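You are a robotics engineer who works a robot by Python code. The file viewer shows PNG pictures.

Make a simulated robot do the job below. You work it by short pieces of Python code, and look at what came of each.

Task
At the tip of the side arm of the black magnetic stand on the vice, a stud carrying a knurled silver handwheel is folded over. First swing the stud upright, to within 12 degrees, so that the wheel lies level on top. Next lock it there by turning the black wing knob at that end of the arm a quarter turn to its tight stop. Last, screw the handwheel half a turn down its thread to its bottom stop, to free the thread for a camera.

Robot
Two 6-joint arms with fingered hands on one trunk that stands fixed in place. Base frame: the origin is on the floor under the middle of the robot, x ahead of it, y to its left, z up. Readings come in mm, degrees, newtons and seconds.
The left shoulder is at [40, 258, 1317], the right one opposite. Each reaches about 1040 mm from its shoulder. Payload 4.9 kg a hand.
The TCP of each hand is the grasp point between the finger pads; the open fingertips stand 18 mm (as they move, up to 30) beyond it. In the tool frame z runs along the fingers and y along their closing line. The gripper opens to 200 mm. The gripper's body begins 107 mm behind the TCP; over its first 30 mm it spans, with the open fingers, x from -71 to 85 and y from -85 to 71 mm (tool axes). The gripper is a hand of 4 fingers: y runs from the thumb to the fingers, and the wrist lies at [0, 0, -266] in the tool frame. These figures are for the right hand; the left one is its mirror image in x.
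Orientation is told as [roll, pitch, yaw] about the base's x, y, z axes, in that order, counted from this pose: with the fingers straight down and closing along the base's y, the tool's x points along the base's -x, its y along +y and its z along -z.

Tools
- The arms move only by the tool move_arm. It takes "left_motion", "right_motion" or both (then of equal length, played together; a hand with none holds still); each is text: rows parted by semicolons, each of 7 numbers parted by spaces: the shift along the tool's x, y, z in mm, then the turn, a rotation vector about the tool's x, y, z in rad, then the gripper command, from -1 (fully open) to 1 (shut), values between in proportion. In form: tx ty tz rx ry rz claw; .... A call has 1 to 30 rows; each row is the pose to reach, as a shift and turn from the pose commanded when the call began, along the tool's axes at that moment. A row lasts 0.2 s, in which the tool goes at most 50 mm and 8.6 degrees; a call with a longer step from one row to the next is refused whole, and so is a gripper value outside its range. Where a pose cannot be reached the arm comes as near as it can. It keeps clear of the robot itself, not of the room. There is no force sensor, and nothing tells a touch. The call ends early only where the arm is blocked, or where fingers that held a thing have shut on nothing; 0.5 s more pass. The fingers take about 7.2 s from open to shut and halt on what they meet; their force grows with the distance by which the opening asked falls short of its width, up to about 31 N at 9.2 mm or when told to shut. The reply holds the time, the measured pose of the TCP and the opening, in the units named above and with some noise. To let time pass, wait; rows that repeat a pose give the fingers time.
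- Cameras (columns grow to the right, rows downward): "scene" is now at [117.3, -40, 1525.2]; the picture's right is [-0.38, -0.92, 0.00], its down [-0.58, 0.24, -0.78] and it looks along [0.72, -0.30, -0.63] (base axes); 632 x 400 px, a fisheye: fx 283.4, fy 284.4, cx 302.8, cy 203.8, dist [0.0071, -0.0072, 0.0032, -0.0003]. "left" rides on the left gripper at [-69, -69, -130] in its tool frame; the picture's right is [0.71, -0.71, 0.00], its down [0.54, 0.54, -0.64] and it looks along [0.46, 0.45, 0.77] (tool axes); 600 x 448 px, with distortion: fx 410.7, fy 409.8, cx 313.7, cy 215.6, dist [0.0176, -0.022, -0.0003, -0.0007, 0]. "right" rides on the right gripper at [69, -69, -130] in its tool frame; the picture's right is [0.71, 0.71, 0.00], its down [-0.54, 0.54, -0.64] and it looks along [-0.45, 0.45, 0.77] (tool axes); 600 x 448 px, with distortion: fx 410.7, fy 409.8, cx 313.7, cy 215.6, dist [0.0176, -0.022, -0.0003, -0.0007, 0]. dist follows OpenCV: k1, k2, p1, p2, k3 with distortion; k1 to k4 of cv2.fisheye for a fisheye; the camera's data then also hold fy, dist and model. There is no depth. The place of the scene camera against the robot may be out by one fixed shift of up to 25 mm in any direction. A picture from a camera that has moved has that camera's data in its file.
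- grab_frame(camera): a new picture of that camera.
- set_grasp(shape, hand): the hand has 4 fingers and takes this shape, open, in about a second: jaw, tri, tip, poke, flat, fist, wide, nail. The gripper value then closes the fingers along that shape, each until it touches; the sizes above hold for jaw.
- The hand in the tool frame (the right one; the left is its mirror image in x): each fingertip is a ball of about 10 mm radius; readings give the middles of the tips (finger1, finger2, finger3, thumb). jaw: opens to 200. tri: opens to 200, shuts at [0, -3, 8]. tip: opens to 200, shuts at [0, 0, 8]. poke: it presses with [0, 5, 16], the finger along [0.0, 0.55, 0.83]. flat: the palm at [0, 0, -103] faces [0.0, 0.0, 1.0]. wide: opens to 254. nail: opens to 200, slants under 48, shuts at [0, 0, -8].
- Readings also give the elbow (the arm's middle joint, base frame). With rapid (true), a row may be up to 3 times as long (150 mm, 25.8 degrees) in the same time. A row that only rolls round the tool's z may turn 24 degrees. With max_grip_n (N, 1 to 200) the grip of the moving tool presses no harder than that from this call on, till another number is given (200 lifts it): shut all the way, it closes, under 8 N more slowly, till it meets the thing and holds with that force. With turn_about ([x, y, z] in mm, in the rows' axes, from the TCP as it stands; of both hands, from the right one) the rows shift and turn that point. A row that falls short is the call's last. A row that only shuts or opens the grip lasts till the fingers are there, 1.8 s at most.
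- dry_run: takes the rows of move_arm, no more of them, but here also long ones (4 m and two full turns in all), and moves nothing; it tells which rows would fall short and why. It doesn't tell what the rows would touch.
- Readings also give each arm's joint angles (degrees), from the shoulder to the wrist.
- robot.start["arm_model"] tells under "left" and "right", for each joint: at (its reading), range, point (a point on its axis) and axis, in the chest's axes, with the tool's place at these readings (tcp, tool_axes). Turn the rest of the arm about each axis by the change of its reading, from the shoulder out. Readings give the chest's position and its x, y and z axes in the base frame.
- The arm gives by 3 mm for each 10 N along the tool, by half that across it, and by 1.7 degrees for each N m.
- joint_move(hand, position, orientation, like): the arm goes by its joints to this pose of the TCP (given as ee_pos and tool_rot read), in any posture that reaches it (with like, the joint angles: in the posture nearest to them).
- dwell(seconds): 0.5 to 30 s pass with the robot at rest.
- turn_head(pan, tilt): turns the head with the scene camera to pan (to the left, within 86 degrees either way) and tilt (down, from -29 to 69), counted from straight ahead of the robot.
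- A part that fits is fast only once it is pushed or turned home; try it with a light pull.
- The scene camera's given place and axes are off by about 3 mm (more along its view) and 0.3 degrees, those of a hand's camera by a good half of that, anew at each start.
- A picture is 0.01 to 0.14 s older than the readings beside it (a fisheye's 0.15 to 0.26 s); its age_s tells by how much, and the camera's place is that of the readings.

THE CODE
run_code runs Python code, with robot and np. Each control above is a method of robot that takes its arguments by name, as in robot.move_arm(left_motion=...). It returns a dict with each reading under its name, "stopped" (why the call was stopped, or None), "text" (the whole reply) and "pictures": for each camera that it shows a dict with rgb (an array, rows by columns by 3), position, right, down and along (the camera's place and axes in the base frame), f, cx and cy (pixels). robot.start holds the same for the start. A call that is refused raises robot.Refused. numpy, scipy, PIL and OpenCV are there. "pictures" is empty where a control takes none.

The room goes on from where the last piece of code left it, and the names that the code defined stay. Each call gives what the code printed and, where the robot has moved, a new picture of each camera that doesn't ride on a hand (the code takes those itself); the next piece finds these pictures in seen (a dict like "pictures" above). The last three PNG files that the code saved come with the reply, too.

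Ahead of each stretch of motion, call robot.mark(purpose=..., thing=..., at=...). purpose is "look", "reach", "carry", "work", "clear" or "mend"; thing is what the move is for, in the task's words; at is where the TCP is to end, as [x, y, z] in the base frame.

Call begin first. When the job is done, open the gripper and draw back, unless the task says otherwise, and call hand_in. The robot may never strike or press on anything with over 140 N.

Request:
begin()

```text
The code runs in /workdir/runs/start0.
t: 0.0
left_ee_pos: [327.1, 363.2, 1350.9]
left_tool_rot: [0.0, 0.1, 0.0]
left_opening: 199.7
left_shape: jaw
left_fingertips: [[-110.4, 0.1, 8.5], [-0.2, 109.5, 7.5], [109.4, 0.1, 7.4], [0.3, -109.7, 8.5]]
left_joint angles: [24.2, 145.7, 0.0, 122.5, -64.0, 104.8, -105.4]
left_elbow: [-58.5, 468.9, 1610.3]
right_ee_pos: [486.8, -554.1, 1350.5]
right_tool_rot: [0.1, 0.0, -27.8]
right_opening: 199.9
right_shape: jaw
right_fingertips: [[108.9, -0.1, 7.7], [0.1, 109.4, 8.6], [-108.7, -0.2, 8.4], [-0.3, -110.1, 8.4]]
right_joint angles: [-3.8, 138.0, 0.0, 84.8, -77.3, 109.6, 79.1]
right_elbow: [89.7, -506.2, 1589.8]
chest position: [-0.4, -0.0, 1317.6]
chest axes: [[1.0, 0.0, 0.0], [0.0, 1.0, 0.0], [0.0, 0.0, 1.0]]
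head pan, tilt: [-22.4, 39.0]
at 0 s; pictures: scene
```

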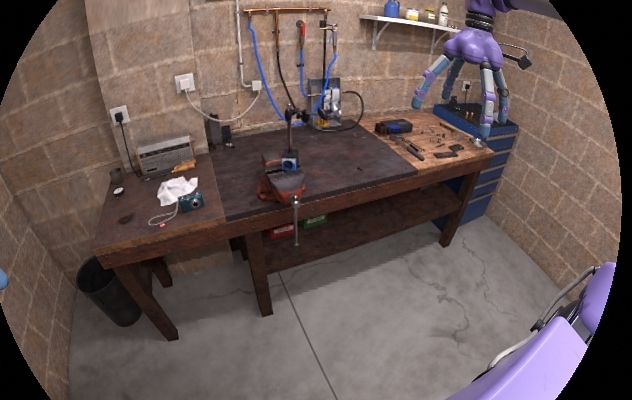

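```python
from PIL import Image
import cv2, json
print(robot.start.keys())
print(robot.start["arm_model"])
p=robot.start['pictures']['scene']
print({k:v for k,v in p.items() if k!='rgb'})
im=Image.fromarray(p['rgb'])
im.crop((230,80,370,220)).resize((980,980),Image.BICUBIC).save('s0.png')
for c in ['left','right']:
    r=robot.grab_frame(camera=c)
    q=r['pictures'][c]
    print({k:v for k,v in q.items() if k!='rgb'})
    Image.fromarray(q['rgb']).save(c+'0.png')
```

```text
dict_keys(['stopped', 'text', 't', 'left_ee_pos', 'left_tool_rot', 'left_opening', 'left_shape', 'left_fingertips', 'left_joint angles', 'left_elbow', 'right_ee_pos', 'right_tool_rot', 'right_opening', 'right_shape', 'right_fingertips', 'right_joint angles', 'right_elbow', 'chest position', 'chest axes', 'head pan, tilt', 'pictures', 'arm_model'])
{'left': {'at': [24.21, 145.73, 0.0, 122.47, -63.97, 104.82, -105.36], 'range': [[-66.0, 170.0], [-23.0, 147.0], [0.0, 0.0], [2.0, 144.0], [-164.0, 164.0], [-164.0, 164.0], [-172.0, 172.0]], 'point': [[40.0, 181.6, 0.0], [40.0, 258.1, 0.0], [2.1, 321.1, 84.4], [-56.6, 468.2, 294.7], [71.2, 445.3, 315.3], [328.6, 363.5, 299.4], [328.6, 363.5, 244.4]], 'axis': [[0.0, -1.0, 0.0], [0.912, 0.0, 0.4101], [0.0, 0.0, 0.0], [0.2309, 0.8264, -0.5136], [-0.9514, 0.3023, 0.0587], [-0.2296, 0.8349, 0.5002], [0.0003, 0.0, 1.0]], 'slides': [False, False, False, False, False, False, False], 'tcp': [328.5, 363.5, 33.7], 'tool_axes': [[-1.0, -0.0005, 0.0003], [-0.0005, 1.0, 0.0], [-0.0003, 0.0, -1.0]]}, 'right': {'at': [-3.77, 137.96, 0.0, 84.83, -77.26, 109.6, 79.09], 'range': [[-66.0, 170.0], [-23.0, 147.0], [0.0, 0.0], [2.0, 144.0], [-164.0, 164.0], [-164.0, 164.0], [-172.0, 172.0]], 'point': [[40.0, -181.7, 0.0], [40.0, -258.1, 0.0], [45.5, -333.1, 83.0], [90.9, -508.0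, 274.4], [216.6, -537.6, 298.9], [486.7, -553.9, 299.3], [486.7, -553.9, 244.3]], 'axis': [[0.0, -1.0, 0.0], [-0.9978, 0.0, 0.0657], [0.0, 0.0, 0.0], [0.044, 0.7426, 0.6682], [0.9982, -0.0604, 0.0014], [0.5426, 0.6749, -0.5001], [0.0001, 0.0001, -1.0]], 'slides': [False, False, False, False, False, False, False], 'tcp': [486.7, -553.9, 33.6], 'tool_axes': [[-0.8838, 0.4678, -0.0001], [0.4678, 0.8838, 0.0001], [0.0001, 0.0001, -1.0]]}}
{'position': array([ 117.3,  -40. , 1525.2]), 'right': array([-0.3805, -0.9248,  0.    ]), 'down': array([-0.5814,  0.2392, -0.7777]), 'along': array([ 0.7192, -0.2959, -0.6287]), 'f': 283.4, 'cx': 302.8, 'cy': 203.8, 'fy': 284.4, 'dist': array([ 0.0071, -0.0072,  0.0032, -0.0003]), 'model': 'fisheye', 'age_s': 0.178}
{'position': array([ 397.6,  293.7, 1479.2]), 'right': array([-7.075e-01, -7.067e-01, -4.000e-04]), 'down': array([-0.5407,  0.541 ,  0.6442]), 'along': array([-0.455 ,  0.456 , -0.7649]), 'f': 410.7, 'cx': 313.7, 'cy': 215.6, 'fy': 409.8, 'dist': array([ 0.0176, -0.022 , -0.0003, -0.0007,  0.    ]), 'model': 'radial', 'age_s': 0.045}
{'position': array([ 394. , -581. , 1481.1]), 'right': array([-2.937e-01,  9.559e-01,  1.000e-04]), 'down': array([0.7317, 0.2248, 0.6434]), 'along': array([ 0.6151,  0.1891, -0.7654]), 'f': 410.7, 'cx': 313.7, 'cy': 215.6, 'fy': 409.8, 'dist': array([ 0.0176, -0.022 , -0.0003, -0.0007,  0.    ]), 'model': 'radial', 'age_s': 0.02}
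at 0 s; pictures: s0.png, left0.png, right0.png
```

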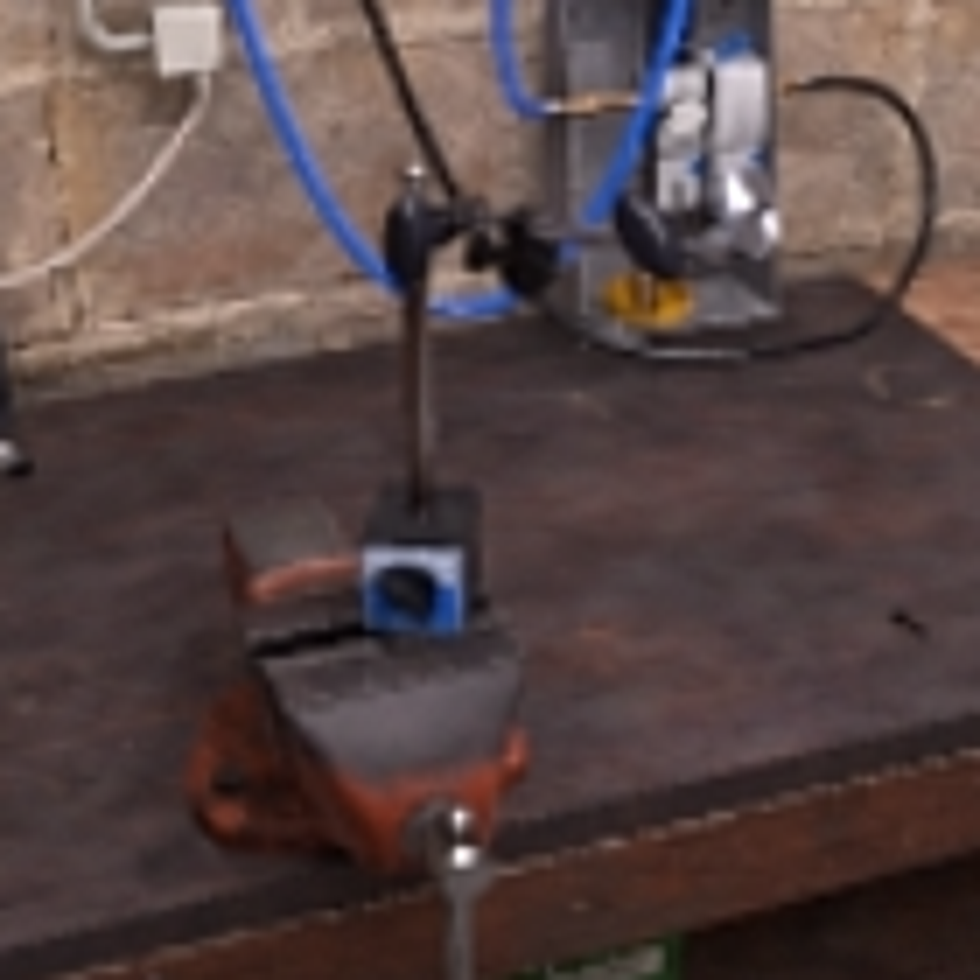

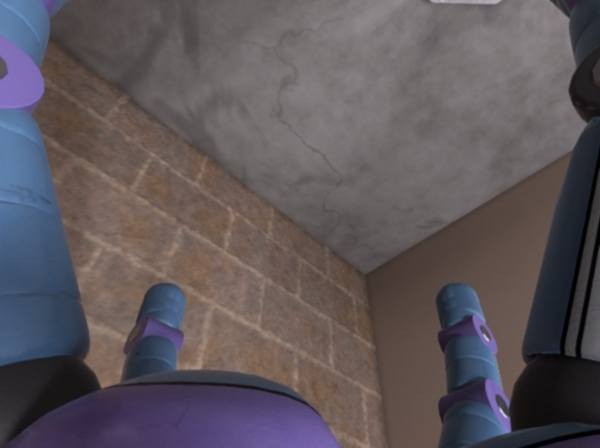

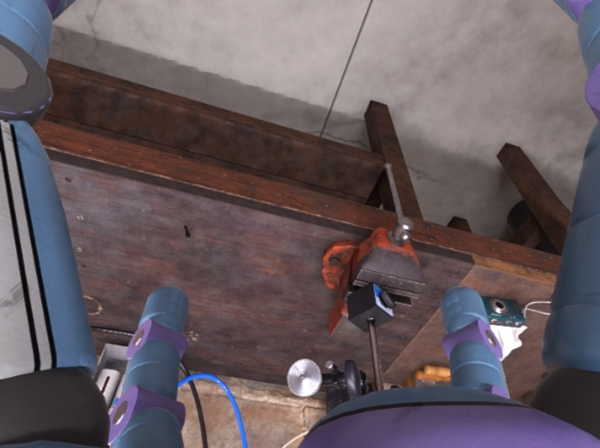

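```python
from scipy.spatial.transform import Rotation as Rot
def K_(p): return np.array([[p['f'],0,p['cx']],[0,p.get('fy',p['f']),p['cy']],[0,0,1.]])
def Rc(p): return np.stack([p['right'],p['down'],p['along']],1)
def ray(p,u,v):
    pt=np.array([[[u,v]]],float)
    if p.get('model')=='fisheye': x=cv2.fisheye.undistortPoints(pt,K_(p),np.array(p['dist'],float))[0,0]
    else: x=cv2.undistortPoints(pt,K_(p),np.array(p['dist'],float))[0,0]
    d=Rc(p)@np.array([x[0],x[1],1]); return np.array(p['position'],float),d/np.linalg.norm(d)
def proj(p,P):
    P=np.atleast_2d(np.array(P,float)); Q=(P-p['position'])@Rc(p)
    if p.get('model')=='fisheye': o,_=cv2.fisheye.projectPoints(Q[None],np.zeros(3),np.zeros(3),K_(p),np.array(p['dist'],float))
    else: o,_=cv2.projectPoints(Q,np.zeros(3),np.zeros(3),K_(p),np.array(p['dist'],float))
    return o.reshape(-1,2)
def tri(*obs):
    A=np.zeros((3,3));b=np.zeros(3);rs=[]
    for p,u,v in obs:
        o,d=ray(p,u,v);M=np.eye(3)-np.outer(d,d);A+=M;b+=M@o;rs.append((o,M))
    X=np.linalg.solve(A,b)
    return X.round(1),[round(float(np.linalg.norm(M@(X-o))),1) for o,M in rs]
def zoom(p,box,name,s=None,gamma=1.0,rot=False):
    x0,y0,x1,y1=box
    s=s or int(1000/max(x1-x0,y1-y0))
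    a=p['rgb'][y0:y1,x0:x1].astype(np.float32)
    a=(255*(np.clip(a,0,255)/255)**gamma).astype(np.uint8)
    a=cv2.resize(a,None,fx=s,fy=s,interpolation=cv2.INTER_CUBIC).copy()
    st=10 if max(x1-x0,y1-y0)<=200 else 50
    for x in range((x0//st+1)*st,x1,st):
        X=int((x-x0+.5)*s);cv2.line(a,(X,0),(X,8),(255,255,0),1);cv2.putText(a,str(x),(X-13,20),0,.38,(255,255,0),1)
    for y in range((y0//st+1)*st,y1,st):
        Y=int((y-y0+.5)*s);cv2.line(a,(0,Y),(8,Y),(255,255,0),1);cv2.putText(a,str(y),(10,Y+4),0,.38,(255,255,0),1)
    Image.fromarray(a).save(name); return s
def grab(c,n=1):
    ps=[robot.grab_frame(camera=c)['pictures'][c] for i in range(n)]
    q=dict(ps[-1]); q['rgb']=np.mean([x['rgb'].astype(np.float32) for x in ps],0)
    for k in ['position','right','down','along']: q[k]=np.mean([x[k] for x in ps],0)
    return q
S0=grab('scene',8);R0=grab('right',8)
print(zoom(S0,(275,90,355,150),'a.png',gamma=.7), zoom(R0,(270,270,430,430),'b.png',gamma=.7))
print(tri((S0,335.5,108),(R0,304,377)))
print(tri((S0,289.5,152),(R0,371,320)))
print(tri((S0,295.5,198.5),(R0,404,226)))
```

```text
12 6
(array([ 852.4, -452.4, 1225.3]), [2.2, 2.2])
(array([ 916.7, -320. , 1066.5]), [0.8, 0.8])
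(array([ 796. , -295.6,  957.5]), [3.5, 3.5])
at 0 s; pictures: a.png, b.png
```

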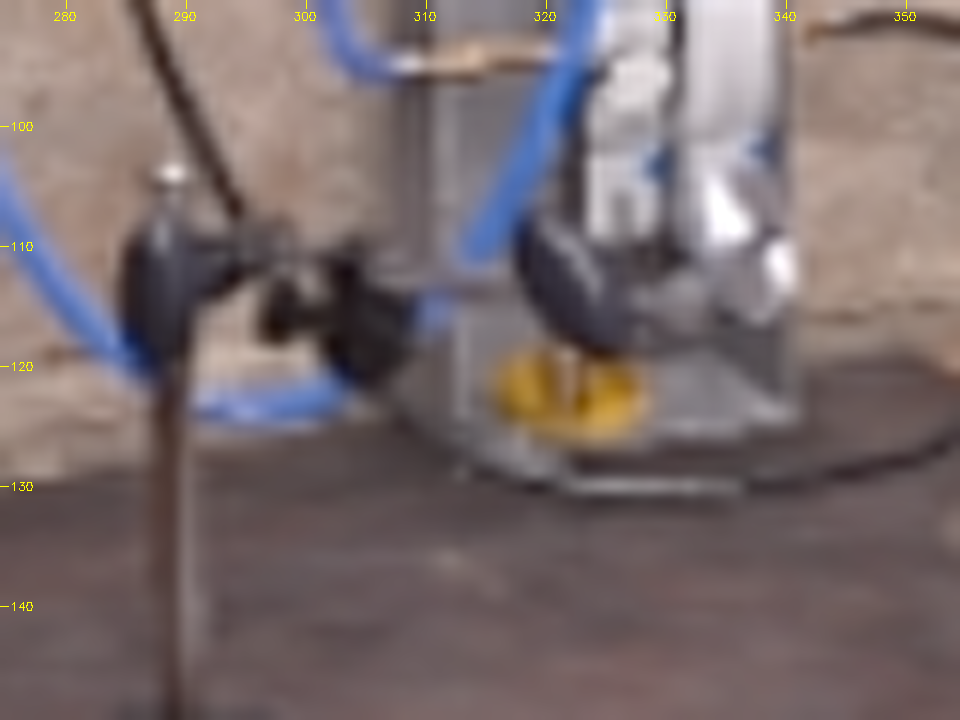

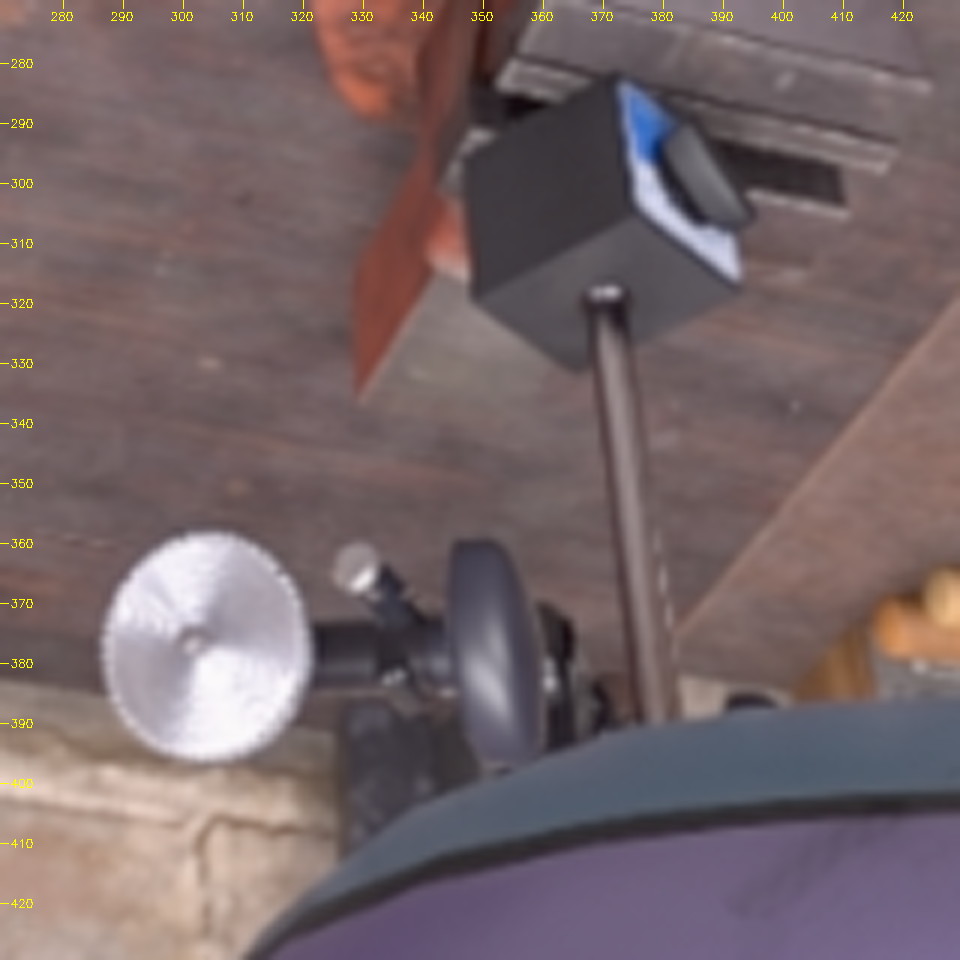

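```python
print('knob',tri((S0,322.3,113),(R0,352,378)))
print('wheel',tri((S0,336.5,109),(R0,304,377)))
print('base top corners')
print(tri((S0,296.5,157.5),(R0,375.5,303.5)),tri((S0,281.3,157.7),(R0,393,317)),tri((S0,298.5,150),(R0,348.5,319)))
print(zoom(S0,(270,95,350,175),'a.png',gamma=.6))
print(zoom(R0,(280,345,400,405),'b.png',gamma=.55))
```

```text
knob (array([ 833.6, -397. , 1224.8]), [0.3, 0.3])
wheel (array([ 849. , -453.4, 1225. ]), [0.2, 0.2])
base top corners
(array([ 875.1, -329. , 1065.1]), [0.9, 0.9]) (array([ 903.1, -285.3, 1060.8]), [2.2, 2.2]) (array([ 927. , -356.1, 1063.2]), [2.3, 2.3])
12
8
at 0 s; pictures: a.png, b.png
```

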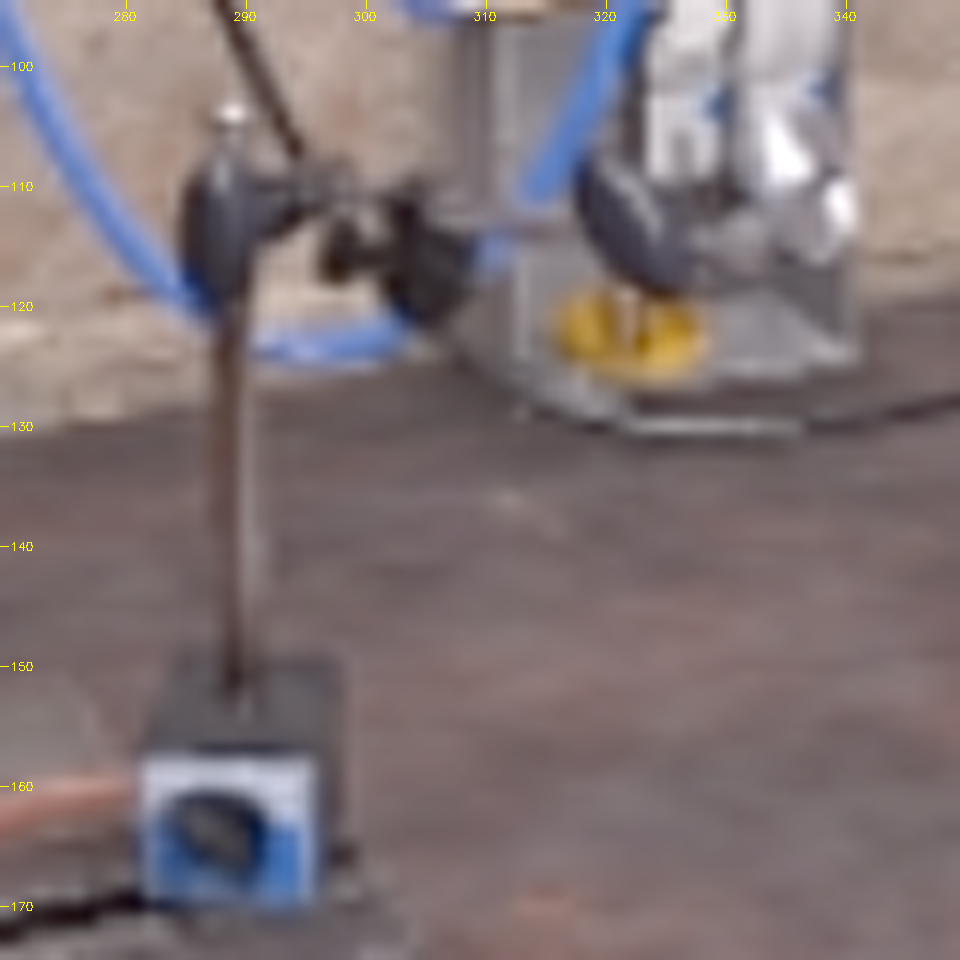

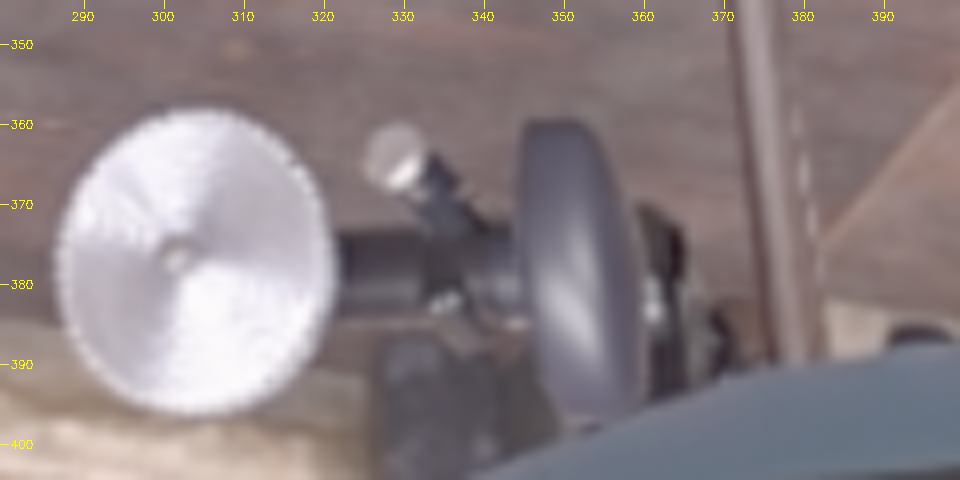

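```python
from scipy.optimize import least_squares
from scipy.spatial.transform import Slerp
R00=np.diag([-1.,1,-1])
def rpy2R(r): return Rot.from_euler('xyz',r,degrees=True).as_matrix()@R00
def R2rpy(R): return Rot.from_matrix(R@R00.T).as_euler('xyz',degrees=True)
AM=robot.start['arm_model']['right']; CH=np.array([0,0,1317.])
def fk(q):
    T=np.eye(4);pts=[]
    for i in range(7):
        a=np.array(AM['axis'][i]);p=np.array(AM['point'][i])
        pts.append(T[:3,:3]@p+T[:3,3]+CH)
        if np.linalg.norm(a)<.5: continue
        R=Rot.from_rotvec(a/np.linalg.norm(a)*np.radians(q[i]-AM['at'][i])).as_matrix()
        M=np.eye(4);M[:3,:3]=R;M[:3,3]=p-R@p;T=T@M
    return T[:3,:3]@np.array(AM['tcp'])+T[:3,3]+CH, T[:3,:3]@np.array(AM['tool_axes']).T, pts
idx=[0,1,3,4,5,6]
lo=np.array([AM['range'][i][0] for i in idx]);hi=np.array([AM['range'][i][1] for i in idx])
def ik(P,R,q0):
    def full(x): q=np.zeros(7);q[idx]=x;return q
    def f(x):
        p,r,_=fk(full(x));return np.r_[p-P,300*Rot.from_matrix(r@R.T).as_rotvec()]
    s=least_squares(f,np.clip(np.array(q0)[idx],lo+.01,hi-.01),bounds=(lo,hi))
    return full(s.x).round(1),round(float(np.linalg.norm(s.fun)),1)
def toolR(az,down,roll):
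    # z: heading az, 'down' deg under the horizon; roll 0: x down, y left; roll>0 clockwise seen from behind
    a,d=np.radians([az,down])
    z=np.array([np.cos(a)*np.cos(d),np.sin(a)*np.cos(d),-np.sin(d)]);y=np.array([-np.sin(a),np.cos(a),0]);x=np.cross(y,z)
    return np.stack([x,y,z],1)@Rot.from_euler('z',roll,degrees=True).as_matrix()
q0=robot.start['right_joint angles']
print(fk(q0)[:2], rpy2R(robot.start['right_tool_rot']))
for az,dn,ro,P in [(-27,60,0,[620,-480,1290]),(-30,20,0,[720,-390,1260]),(-30,20,60,[720,-390,1260]),(-30,0,60,[849,-453,1225]),(-30,0,0,[870,-420,1255]),(-30,0,-35,[834,-397,1225]),(-30,0,55,[834,-397,1225]),(-45,0,55,[834,-397,1225]),(30,40,0,[870,-420,1255]),(-10,40,0,[870,-420,1255]),(-60,40,0,[870,-420,1255])]:
    q,e=ik(np.array(P,float),toolR(az,dn,ro),q0); print(az,dn,ro,P,q,e,fk(q)[2][3].round())
```

```text
(array([ 486.79755107, -554.18509889, 1350.72735151]), array([[-8.83575803e-01,  4.68223341e-01, -7.70857338e-05],
       [ 4.68222941e-01,  8.83574937e-01, -1.31658677e-03],
       [-6.06745563e-04, -1.23455748e-03, -9.99999140e-01]])) [[-8.84580975e-01  4.66385930e-01  8.13997833e-04]
 [ 4.66386640e-01  8.84579628e-01  1.54388427e-03]
 [ 0.00000000e+00  1.74532837e-03 -9.99998477e-01]]
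-27 60 0 [620, -480, 1290] [ -7.4 147.    0.  104.2 -71.9  55.1 122.2] 6.3 [ 113. -461. 1623.]
-30 20 0 [720, -390, 1260] [ -10.1  147.     0.   114.4 -119.3   32.8  172. ] 127.2 [ 127. -461. 1619.]
-30 20 60 [720, -390, 1260] [-19.6 147.    0.   97.7 -50.7  13.4 172. ] 185.6 [ 176. -461. 1601.]
-30 0 60 [849, -453, 1225] [-40.8 147.    0.  102.5  12.2 -64.4 146.1] 105.2 [ 269. -461. 1533.]
-30 0 0 [870, -420, 1255] [-37.4 147.    0.  103.1   8.8 -60.4  85.1] 133.2 [ 256. -461. 1546.]
-30 0 -35 [834, -397, 1225] [ -23.1  147.     0.   109.5 -164.    40.9  172. ] 180.0 [ 193. -461. 1592.]
-30 0 55 [834, -397, 1225] [-37.6 147.    0.  109.3  11.9 -67.6 141.4] 129.7 [ 257. -461. 1545.]
-45 0 55 [834, -397, 1225] [-36.1 147.    0.  111.5  23.2 -72.4 138. ] 179.4 [ 251. -461. 1551.]
30 40 0 [870, -420, 1255] [-41.6 147.    0.   69.   25.4  44.8  -6.2] 58.2 [ 272. -461. 1529.]
-10 40 0 [870, -420, 1255] [-30.5 147.    0.   90.   -9.5   3.5  70.9] 103.0 [ 227. -461. 1570.]
-60 40 0 [870, -420, 1255] [-25.6 147.    0.   93.6 -92.5  27.5 172. ] 225.6 [ 205. -461. 1585.]
at 0 s; pictures: none, as the robot has not moved
```

```python
rng=np.random.default_rng(0)
def ikall(P,R,n=30):
    out=[]
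    for k in range(n):
        q=np.zeros(7);q[idx]=rng.uniform(lo,hi)
        q,e=ik(np.array(P,float),R,q)
        if e<1 and not any(np.abs(q-o).max()<3 for o in out): out.append(q)
    return out
np.set_printoptions(suppress=True,precision=3,linewidth=150)
for az,dn,ro,P in [(-27.8,90,0,[487,-554,1350]),(-30,20,0,[720,-390,1260]),(-30,20,60,[720,-390,1260]),(-30,0,60,[849,-453,1225]),(-30,0,0,[870,-420,1255]),(-30,0,-35,[834,-397,1225]),(-30,0,55,[834,-397,1225]),(-45,0,55,[834,-397,1225]),(30,40,0,[870,-420,1255]),(-10,40,0,[870,-420,1255]),(-60,40,0,[870,-420,1255]),(15,25,0,[740,-480,1270])]:
    print(az,dn,ro,P)
    for q in ikall(P,toolR(az,dn,ro),20): print('   ',q,fk(q)[2][3].round())
```

```text
-27.8 90 0 [487, -554, 1350]
    [ -3.8 137.9   0.   84.8 -77.2 109.5  79. ] [  91. -508. 1591.]
-30 20 0 [720, -390, 1260]
    [  33.6    1.8    0.   115.9    4.4 -100.7  -43.4] [ 274. -270. 1024.]
    [ 33.6   1.8   0.  115.9 122.2 100.7  74.4] [ 274. -270. 1024.]
-30 20 60 [720, -390, 1260]
    [  33.6    1.8    0.   115.9    4.4 -100.7   16.6] [ 274. -270. 1024.]
    [ 33.6   1.8   0.  115.9 122.2 100.7 134.4] [ 274. -270. 1024.]
-30 0 60 [849, -453, 1225]
    [ 33.6   8.9   0.   90.6 -23.3 -51.6  20. ] [ 271. -316. 1028.]
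-30 0 0 [870, -420, 1255]
    [ 38.8   3.9   0.   87.2 -26.4 -52.9 -41.7] [ 299. -283. 1047.]
    [ 38.8   3.9   0.   87.2 125.6  52.9 110.3] [ 299. -283. 1047.]
-30 0 -35 [834, -397, 1225]
    [ 31.6   0.9   0.   94.6 -29.4 -53.3 -76.5] [ 263. -264. 1016.]
    [ 31.6   0.9   0.   94.6 122.4  53.3  75.3] [ 263. -264. 1016.]
-30 0 55 [834, -397, 1225]
    [ 31.6   0.9   0.   94.6 -29.4 -53.3  13.5] [ 263. -264. 1016.]
    [ 31.6   0.9   0.   94.6 122.4  53.3 165.3] [ 263. -264. 1016.]
-45 0 55 [834, -397, 1225]
    [ 37.4  -6.3   0.   84.5 -51.6 -62.8  30.9] [ 291. -217. 1042.]
30 40 0 [870, -420, 1255]
    [  68.4   24.9    0.    55.4   78.2 -105.   -93.7] [ 367. -415. 1223.]
-10 40 0 [870, -420, 1255]
    [  60.    14.5    0.    75.1   38.9 -103.4  -54.3] [ 369. -352. 1165.]
    [ 60.   14.5   0.   75.1 154.3 103.3  61. ] [ 369. -352. 1165.]
-60 40 0 [870, -420, 1255]
    [  75.    -1.2    0.    45.5   -6.9 -110.    -5.6] [ 409. -250. 1252.]
    [ 75.   -1.2   0.   45.5 102.  110.  103.4] [ 409. -250. 1252.]
15 25 0 [740, -480, 1270]
    [ 32.   55.9   0.   99.   87.3 -73.  -74.9] [ 179. -567. 1157.]
    [  32.    55.9    0.    99.  -133.3   73.    64.5] [ 179. -567. 1157.]
at 0 s; pictures: none, as the robot has not moved
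```

```python
CAMP=np.array([69,-69,-130.])
Rs=rpy2R(robot.start['right_tool_rot'])
CAMR=Rs.T@Rc(R0); print(CAMR, Rs.T@(R0['position']-np.array(robot.start['right_ee_pos'])))
def vcam(P,R):
    c=dict(R0);c['position']=np.array(P)+R@CAMP;M=R@CAMR;c['right'],c['down'],c['along']=M.T;return c
pts=[[849,-453,1225],[834,-397,1225],[917,-320,1240]]
for P,o in [([710,-470,1270],(15,30,0)),([700,-480,1260],(5,30,20)),([720,-480,1255],(5,25,20))]:
    R=toolR(*o);q,e=ik(np.array(P,float),R,[32,55,0,99,87,-73,-75]);print(q,e,vcam(P,R)['position'],proj(vcam(P,R),pts).round().tolist())
for s in np.linspace(0,1,11):
    p,r,pp=fk(np.array(q0)*(1-s)+q*s);print(p.round(),r[:,2],pp[3].round(),pp[5].round())
```

```text
[[ 0.706 -0.542 -0.456]
 [ 0.709  0.541  0.453]
 [ 0.001 -0.642  0.766]] [  69.543  -66.848 -130.717]
[ 31.1  59.8   0.  103.2  91.  -79.2 -68.1] 0.0 [ 585.787 -574.717 1275.244] [[262.0, 75.0], [322.0, 130.0], [313.0, 165.0]]
[ 26.6  62.6   0.  109.3  80.2 -77.6 -33.8] 0.0 [ 547.389 -534.749 1248.41 ] [[306.0, 124.0], [377.0, 153.0], [399.0, 186.0]]
[ 24.7  60.4   0.  108.3  73.9 -69.4 -37.3] 0.0 [ 568.989 -534.609 1229.788] [[318.0, 116.0], [394.0, 149.0], [416.0, 177.0]]
[ 487. -554. 1351.] [-0.    -0.001 -1.   ] [  91. -508. 1592.] [ 487. -554. 1616.]
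[ 540. -519. 1336.] [ 0.252  0.24  -0.938] [  77. -543. 1557.] [ 473. -583. 1585.]
[ 593. -483. 1354.] [ 0.491  0.455 -0.743] [  66. -573. 1518.] [ 463. -604. 1551.]
[ 639. -463. 1398.] [ 0.687  0.572 -0.448] [  60. -597. 1475.] [ 456. -615. 1517.]
[ 673. -472. 1449.] [ 0.824  0.552 -0.13 ] [  58. -615. 1429.] [ 454. -619. 1483.]
[ 695. -507. 1484.] [0.908 0.403 0.119] [  61. -626. 1382.] [ 454. -614. 1452.]
[ 711. -553. 1485.] [0.955 0.186 0.229] [  70. -631. 1334.] [ 457. -602. 1425.]
[ 724. -586. 1450.] [ 0.983 -0.009  0.181] [  83. -629. 1287.] [ 463. -584. 1402.]
[ 733. -589. 1387.] [ 0.994 -0.107  0.01 ] [ 101. -620. 1242.] [ 469. -560. 1384.]
[ 734. -551. 1316.] [ 0.974 -0.072 -0.214] [ 122. -604. 1200.] [ 475. -532. 1373.]
[ 720. -480. 1255.] [ 0.903  0.078 -0.423] [ 147. -583. 1163.] [ 480. -501. 1367.]
at 0 s; pictures: none, as the robot has not moved
```

```python
P1=np.array([720,-480,1262.]);R1=toolR(8,28,15)
q,e=ik(P1,R1,q);print(q,e)
robot.mark(purpose='reach',thing='knurled silver handwheel',at=P1.tolist())
r=robot.set_grasp(shape='tip',hand='right');print(r['right_fingertips'])
r=robot.joint_move(hand='right',position=P1.tolist(),orientation=R2rpy(R1).tolist(),like=q.tolist())
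print(r['text'])
cur=[P1.copy(),R1.copy()]
V1=grab('right',6)
zoom(V1,(0,0,600,448),'a.png',s=2,gamma=.8)
c=proj(V1,[850,-410,1225])[0].astype(int)
zoom(V1,(c[0]-100,max(0,c[1]-80),c[0]+100,c[1]+80),'b.png',s=6,gamma=.65)
```

```text
[ 29.1  58.4   0.  105.4  80.6 -76.3 -46.2] 0.0
[[144.3, 0.2, -12.0], [0.1, 109.4, 8.6], [-144.4, -0.5, -12.1], [-0.3, -110.1, 8.4]]
t: 6.8
left_ee_pos: [327.1, 363.2, 1350.9]
left_tool_rot: [0.0, 0.1, 0.0]
left_opening: 199.7
left_shape: jaw
left_fingertips: [[-110.4, 0.1, 8.5], [-0.2, 109.5, 7.5], [109.4, 0.1, 7.4], [0.3, -109.7, 8.5]]
left_joint angles: [24.2, 145.7, 0.0, 122.5, -64.0, 104.8, -105.4]
left_elbow: [-55.8, 468.9, 1614.6]
right_ee_pos: [719.8, -479.9, 1261.1]
right_tool_rot: [26.0, -58.5, -21.7]
right_opening: 199.6
right_shape: tip
right_fingertips: [[145.6, -0.3, -12.8], [0.1, 109.4, 8.6], [-146.0, 0.0, -13.3], [-0.3, -110.1, 8.4]]
right_joint angles: [-11.3, 121.6, 0.0, 105.5, 90.7, -12.2, -39.4]
right_elbow: [111.1, -574.8, 1503.9]
chest position: [-0.4, -0.1, 1317.6]
chest axes: [[1.0, 0.0, 0.0], [0.0, 1.0, 0.0001], [0.0, -0.0001, 1.0]]
head pan, tilt: [-22.4, 39.0]
at 7 s; pictures: scene, a.png, b.png
```

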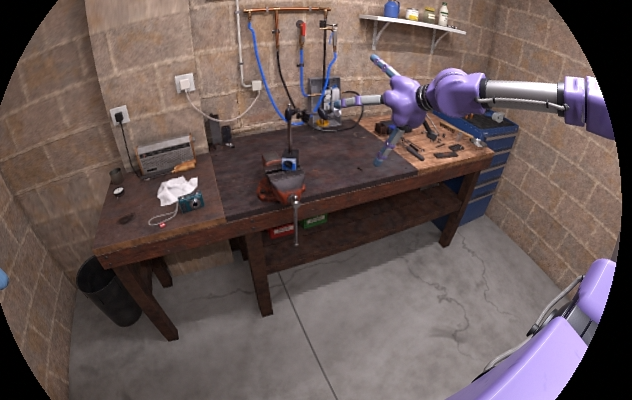

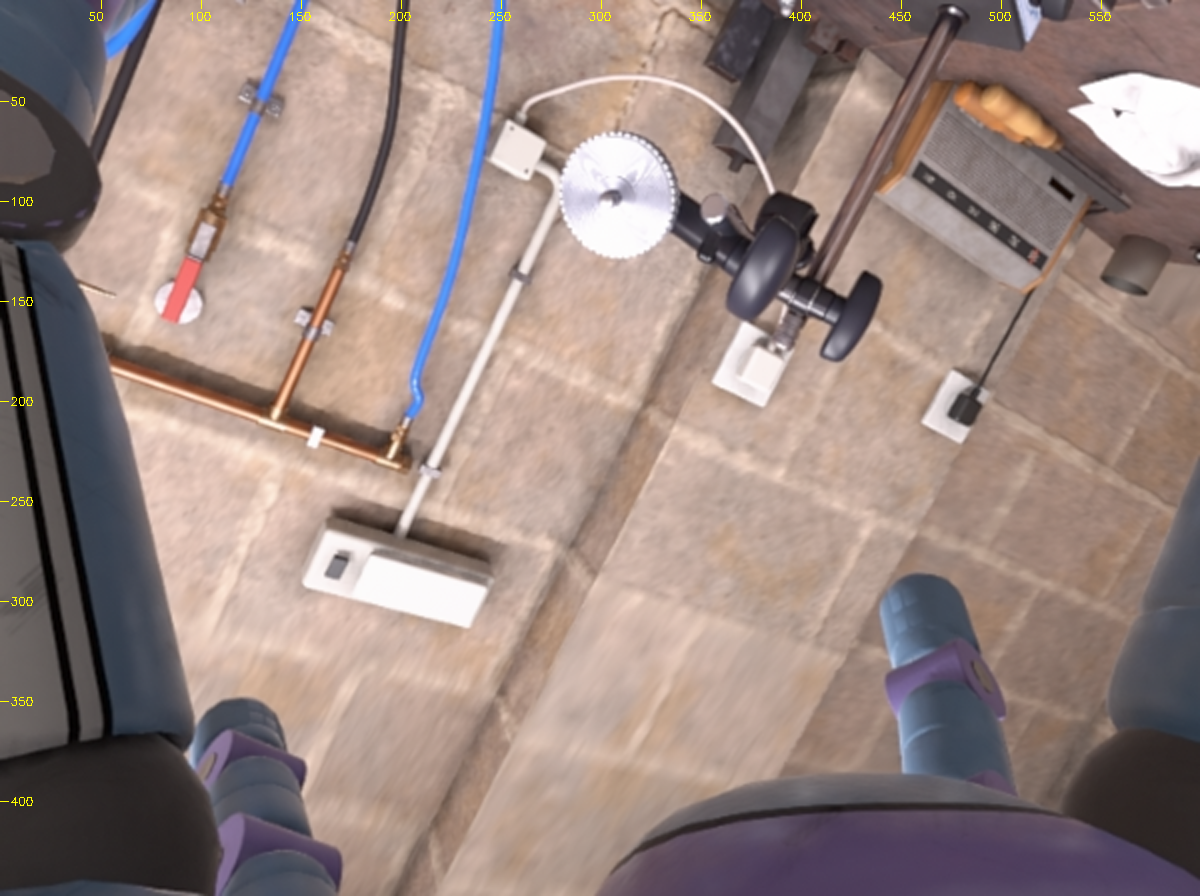

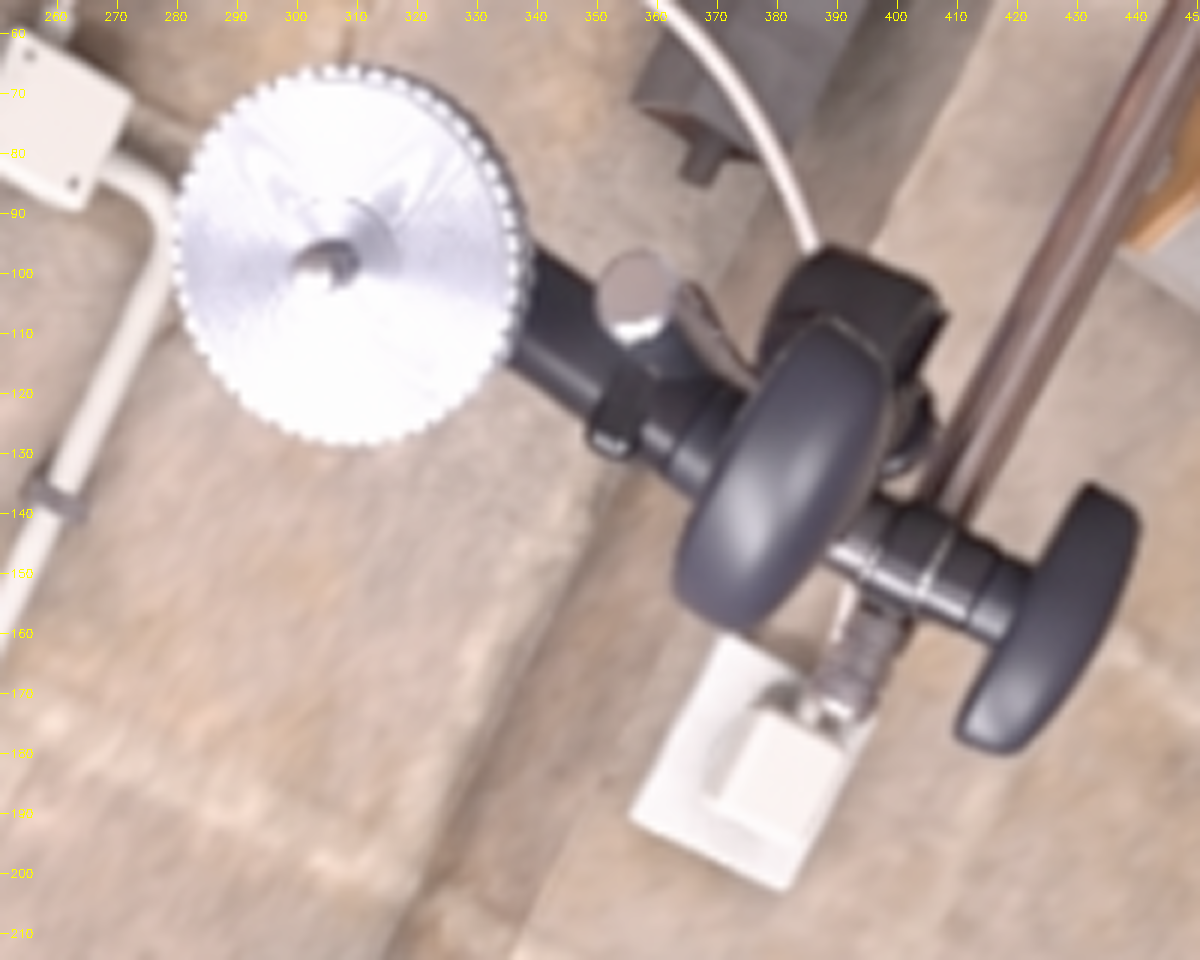

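```python
def upview(p,C,name,half=60,px=1000,gamma=.65,ov=None):
    # virtual upright pinhole view centred on C, half = half width in mm at C
    o=np.array(p['position']);z=np.array(C)-o;D=np.linalg.norm(z);z/=D
    x=np.cross(z,[0,0,1]);x/=np.linalg.norm(x);y=np.cross(z,x)
    g=(np.arange(px)-px/2)*2*half/px;X,Y=np.meshgrid(g,g)
    W=np.array(C)+X[...,None]*x+Y[...,None]*y
    uv=proj(p,W.reshape(-1,3)).reshape(px,px,2).astype(np.float32)
    a=(255*(np.clip(p['rgb'],0,255)/255.)**gamma).astype(np.uint8)
    a=cv2.remap(a,uv[...,0],uv[...,1],cv2.INTER_CUBIC)
    v=dict(position=o,right=x,down=y,along=z,f=D*px/2/half,fy=D*px/2/half,cx=px/2,cy=px/2,dist=np.zeros(5),model='radial')
    if ov is not None:
        for Q in ov:
            for u in proj(v,Q): cv2.circle(a,(int(round(u[0])),int(round(u[1]))),2,(255,0,0),-1)
    Image.fromarray(a).save(name);v['rgb']=a
    return v
for n,a,b in [('wheel',(304,377),(308.5,97.5)),('tip',(301.3,377),(303,100)),('cap',(329,364),(356.3,103.5)),('knob',(352,378),(380.5,134)),('k lo',(349,360),(391,109)),('k hi',(355,396),(369,158)),('col base',(370.5,319),(476,6)),('bump',(335,383),(352,128))]:
    print(n,tri((R0,*a),(V1,*b)))
C0=[860,-420,1222]
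U1=upview(V1,C0,'a.png',70);U0=upview(R0,C0,'b.png',70);US=upview(S0,[870,-390,1222],'c.png',110)
print(V1['position'])
```

```text
wheel (array([ 867. , -447.4, 1214.3]), [0.9, 0.9])
tip (array([ 860.5, -452.7, 1218.5]), [1.0, 1.0])
cap (array([ 844.5, -421.4, 1204.3]), [0.9, 0.9])
knob (array([ 852.9, -387.9, 1213.2]), [1.1, 1.1])
k lo (array([ 842.7, -394.9, 1195.3]), [0.6, 0.6])
k hi (array([ 859.8, -383. , 1232.7]), [0.8, 0.8])
col base (array([ 928.4, -314. , 1055.4]), [1.0, 1.0])
bump (array([ 861.2, -407.9, 1218.8]), [1.2, 1.2])
[ 574.1 -548.6 1249.8]
at 7 s; pictures: a.png, b.png, c.png
```

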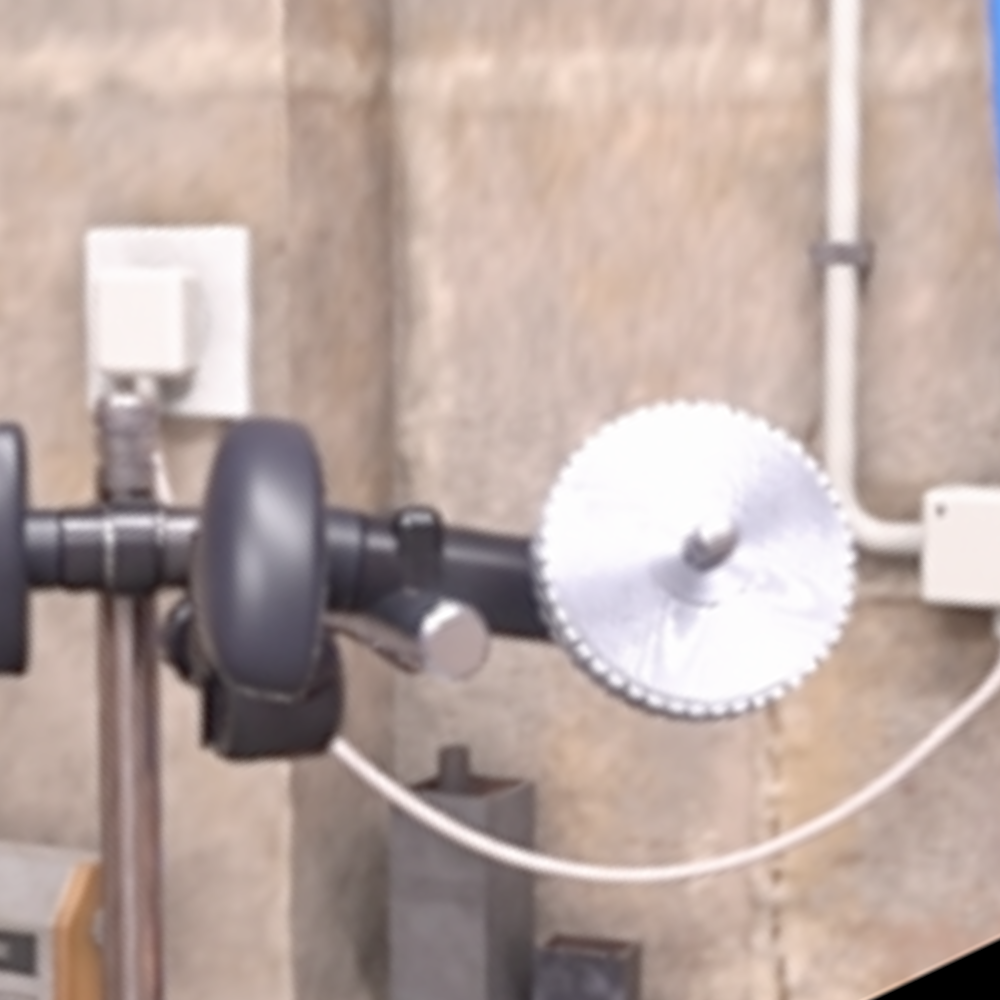

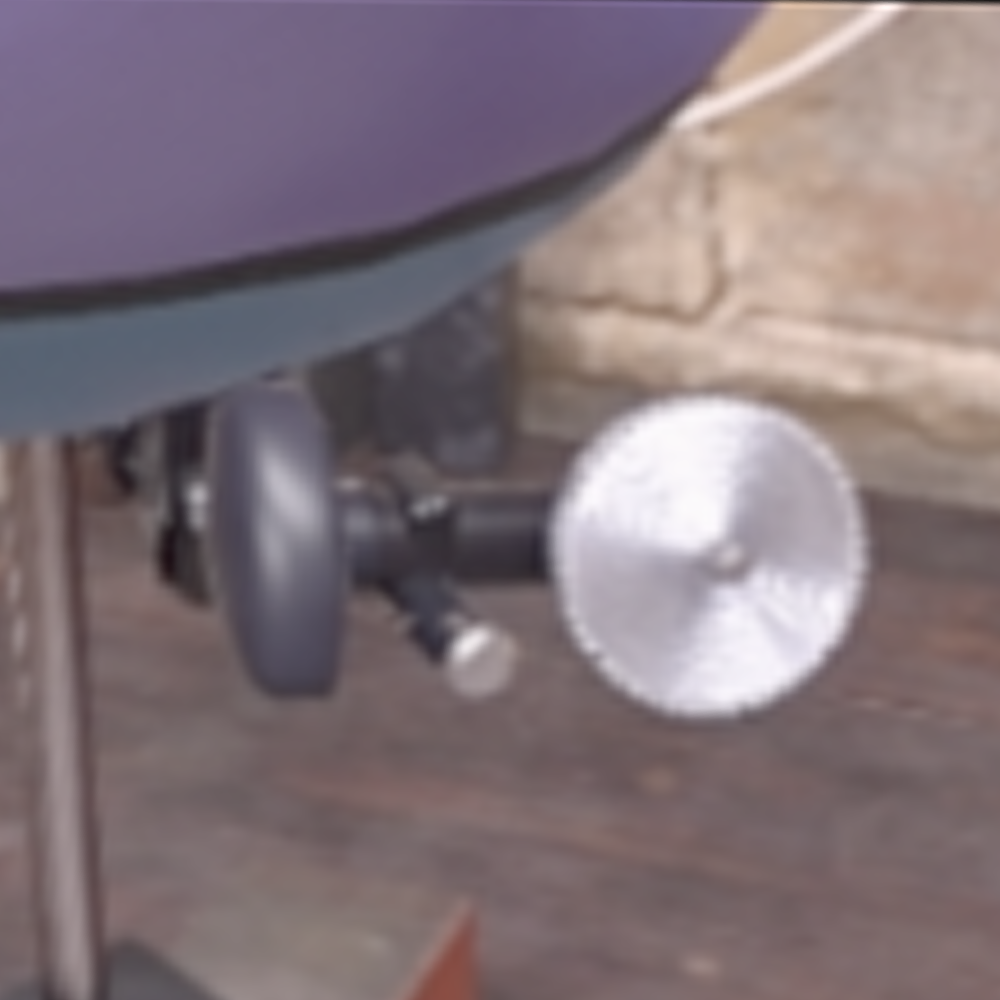

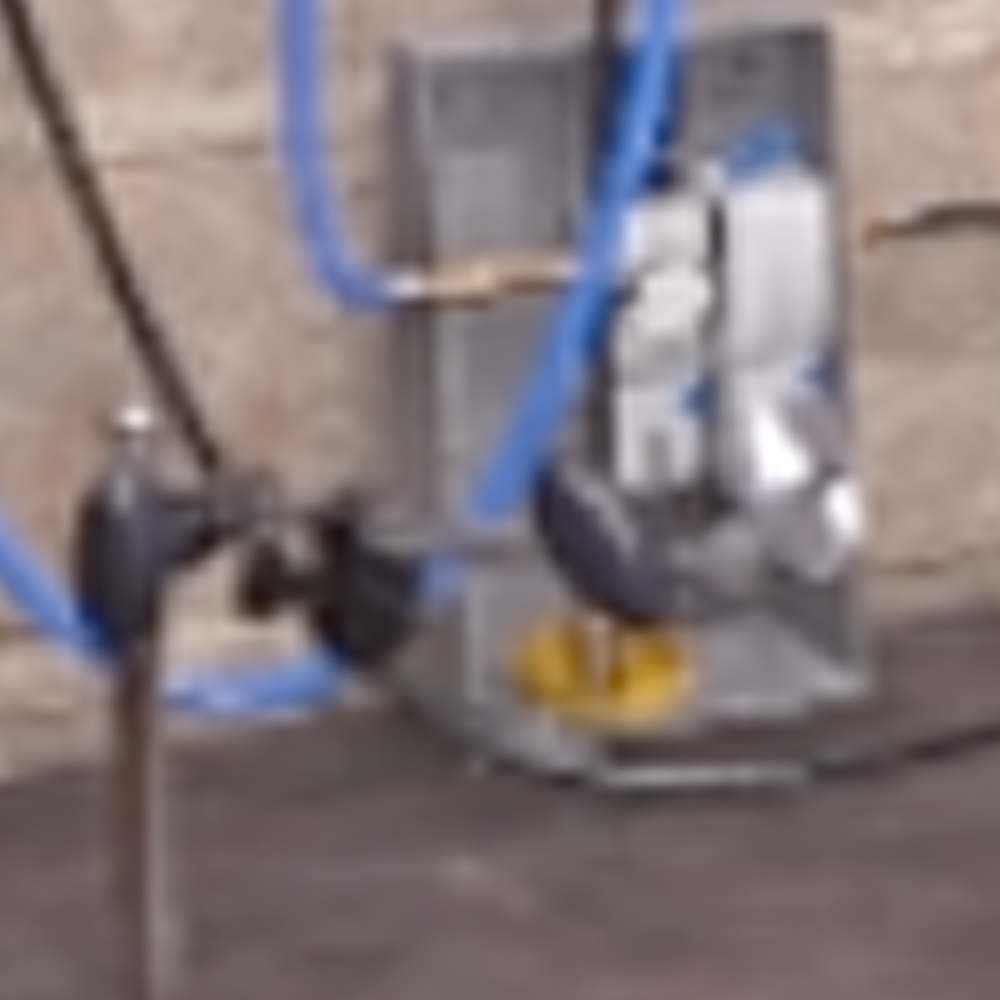

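```python
qn=np.array(r['right_joint angles'])
P2=np.array([800,-492,1188.]);R2=toolR(35,10,-15)
q2,e=ik(P2,R2,[32,45,0,70,87,-73,-75]);print(q2,e,vcam(P2,R2)['position'],proj(vcam(P2,R2),[[867,-447,1214],[853,-388,1213],[928,-314,1213]]).round().tolist())
for s in np.linspace(0,1,11):
    p,rr,pp=fk(qn*(1-s)+q2*s);print(p.round(),rr[:,2],pp[3].round(),pp[5].round())
for az,dn,ro,P in [(35,10,-15,[850,-460,1180]),(35,10,-15,[850,-460,1225]),(-57,0,-35,[853,-388,1213]),(-57,0,55,[853,-388,1213]),(-57,0,-35,[830,-350,1213]),(0,0,-25,[780,-410,1213])]:
    q,e=ik(np.array(P,float),toolR(az,dn,ro),q2); print(az,dn,ro,P,q,e,fk(q)[2][3].round())
```

```text
[  36.    44.7    0.    69.1  119.6  -68.2 -144.9] 0.0 [ 736.659 -639.516 1162.525] [[252.0, 140.0], [301.0, 189.0], [297.0, 144.0]]
[ 720. -480. 1262.] [ 0.874  0.121 -0.47 ] [ 110. -576. 1502.] [ 487. -512. 1387.]
[ 721. -535. 1285.] [ 0.901  0.07  -0.427] [  90. -599. 1464.] [ 481. -554. 1398.]
[ 717. -584. 1294.] [ 0.916  0.035 -0.4  ] [  76. -616. 1420.] [ 474. -593. 1400.]
[ 714. -622. 1292.] [ 0.923  0.023 -0.385] [  70. -627. 1374.] [ 469. -628. 1394.]
[ 712. -648. 1279.] [ 0.925  0.036 -0.378] [  72. -631. 1327.] [ 467. -658. 1380.]
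[ 715. -660. 1260.] [ 0.925  0.076 -0.372] [  82. -629. 1281.] [ 470. -680. 1359.]
[ 724. -656. 1238.] [ 0.922  0.141 -0.36 ] [  99. -619. 1237.] [ 479. -693. 1334.]
[ 738. -637. 1216.] [ 0.913  0.228 -0.338] [ 123. -604. 1198.] [ 496. -697. 1306.]
[ 757. -602. 1199.] [ 0.895  0.332 -0.299] [ 152. -582. 1165.] [ 520. -690. 1278.]
[ 779. -553. 1189.] [ 0.861  0.447 -0.244] [ 186. -554. 1139.] [ 550. -672. 1254.]
[ 800. -492. 1188.] [ 0.807  0.565 -0.173] [ 222. -521. 1122.] [ 586. -642. 1234.]
35 10 -15 [850, -460, 1180] [  44.1   36.3    0.    61.   111.4  -69.9 -146.4] 0.0 [ 273. -479. 1124.]
35 10 -15 [850, -460, 1225] [  47.3   36.9    0.    62.5  109.5  -72.3 -140.9] 0.0 [ 282. -482. 1139.]
-57 0 -35 [853, -388, 1213] [ 46.7  -9.5   0.   65.9 -64.  -75.  -39.7] 0.0 [ 330. -197. 1088.]
-57 0 55 [853, -388, 1213] [  46.7   -9.4    0.    65.9   74.1   75.  -171.7] 0.0 [ 330. -197. 1088.]
-57 0 -35 [830, -350, 1213] [ 43.4 -14.2   0.   70.8 -67.3 -76.5 -40.9] 0.0 [ 312. -167. 1077.]
0 0 -25 [780, -410, 1213] [ 17.3  32.3   0.  107.6  26.8 -38.8 -88. ] 0.0 [ 165. -458. 1026.]
at 7 s; pictures: none, as the robot has not moved
```

```python
P2=np.array([803,-495,1188.]);R2=toolR(35,15,-10)
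q2,e=ik(P2,R2,q2);print(q2,e)
robot.mark(purpose='reach',thing='knurled silver handwheel on the folded stud',at=P2.tolist())
r=robot.set_grasp(shape='poke',hand='right');print(r['right_fingertips'],r['right_opening'])
r=robot.joint_move(hand='right',position=P2.tolist(),orientation=R2rpy(R2).tolist(),like=q2.tolist())
def show(r): print('t',r['t'],'stopped',r['stopped'],'pos',r['right_ee_pos'],'rot',r['right_tool_rot'],'open',r['right_opening'],'\n tips',r['right_fingertips'],'\n q',r['right_joint angles'])
show(r)
cur=[P2.copy(),R2.copy()]
V2=grab('right',6)
zoom(V2,(0,0,600,448),'a.png',s=2,gamma=.8)
U2=upview(V2,C0,'b.png',60)
```

```text
[  39.3   44.1    0.    68.1  114.3  -73.7 -133.9] 0.0
[[32.3, -0.5, -34.4], [0.3, 34.8, -35.3], [-32.9, -0.4, -37.8], [0.1, 0.1, 7.7]] 0.3
t 11.1 stopped None pos [802.2, -496.1, 1188.5] rot [-33.1, -72.1, 69.4] open 0.3 
 tips [[34.0, -0.3, -38.8], [0.0, 34.8, -38.0], [-34.4, 0.3, -39.5], [0.1, 0.1, 7.7]] 
 q [-51.7, 135.9, 0.0, 68.1, 50.4, 60.3, -58.2]
at 11 s; pictures: scene, a.png, b.png
```

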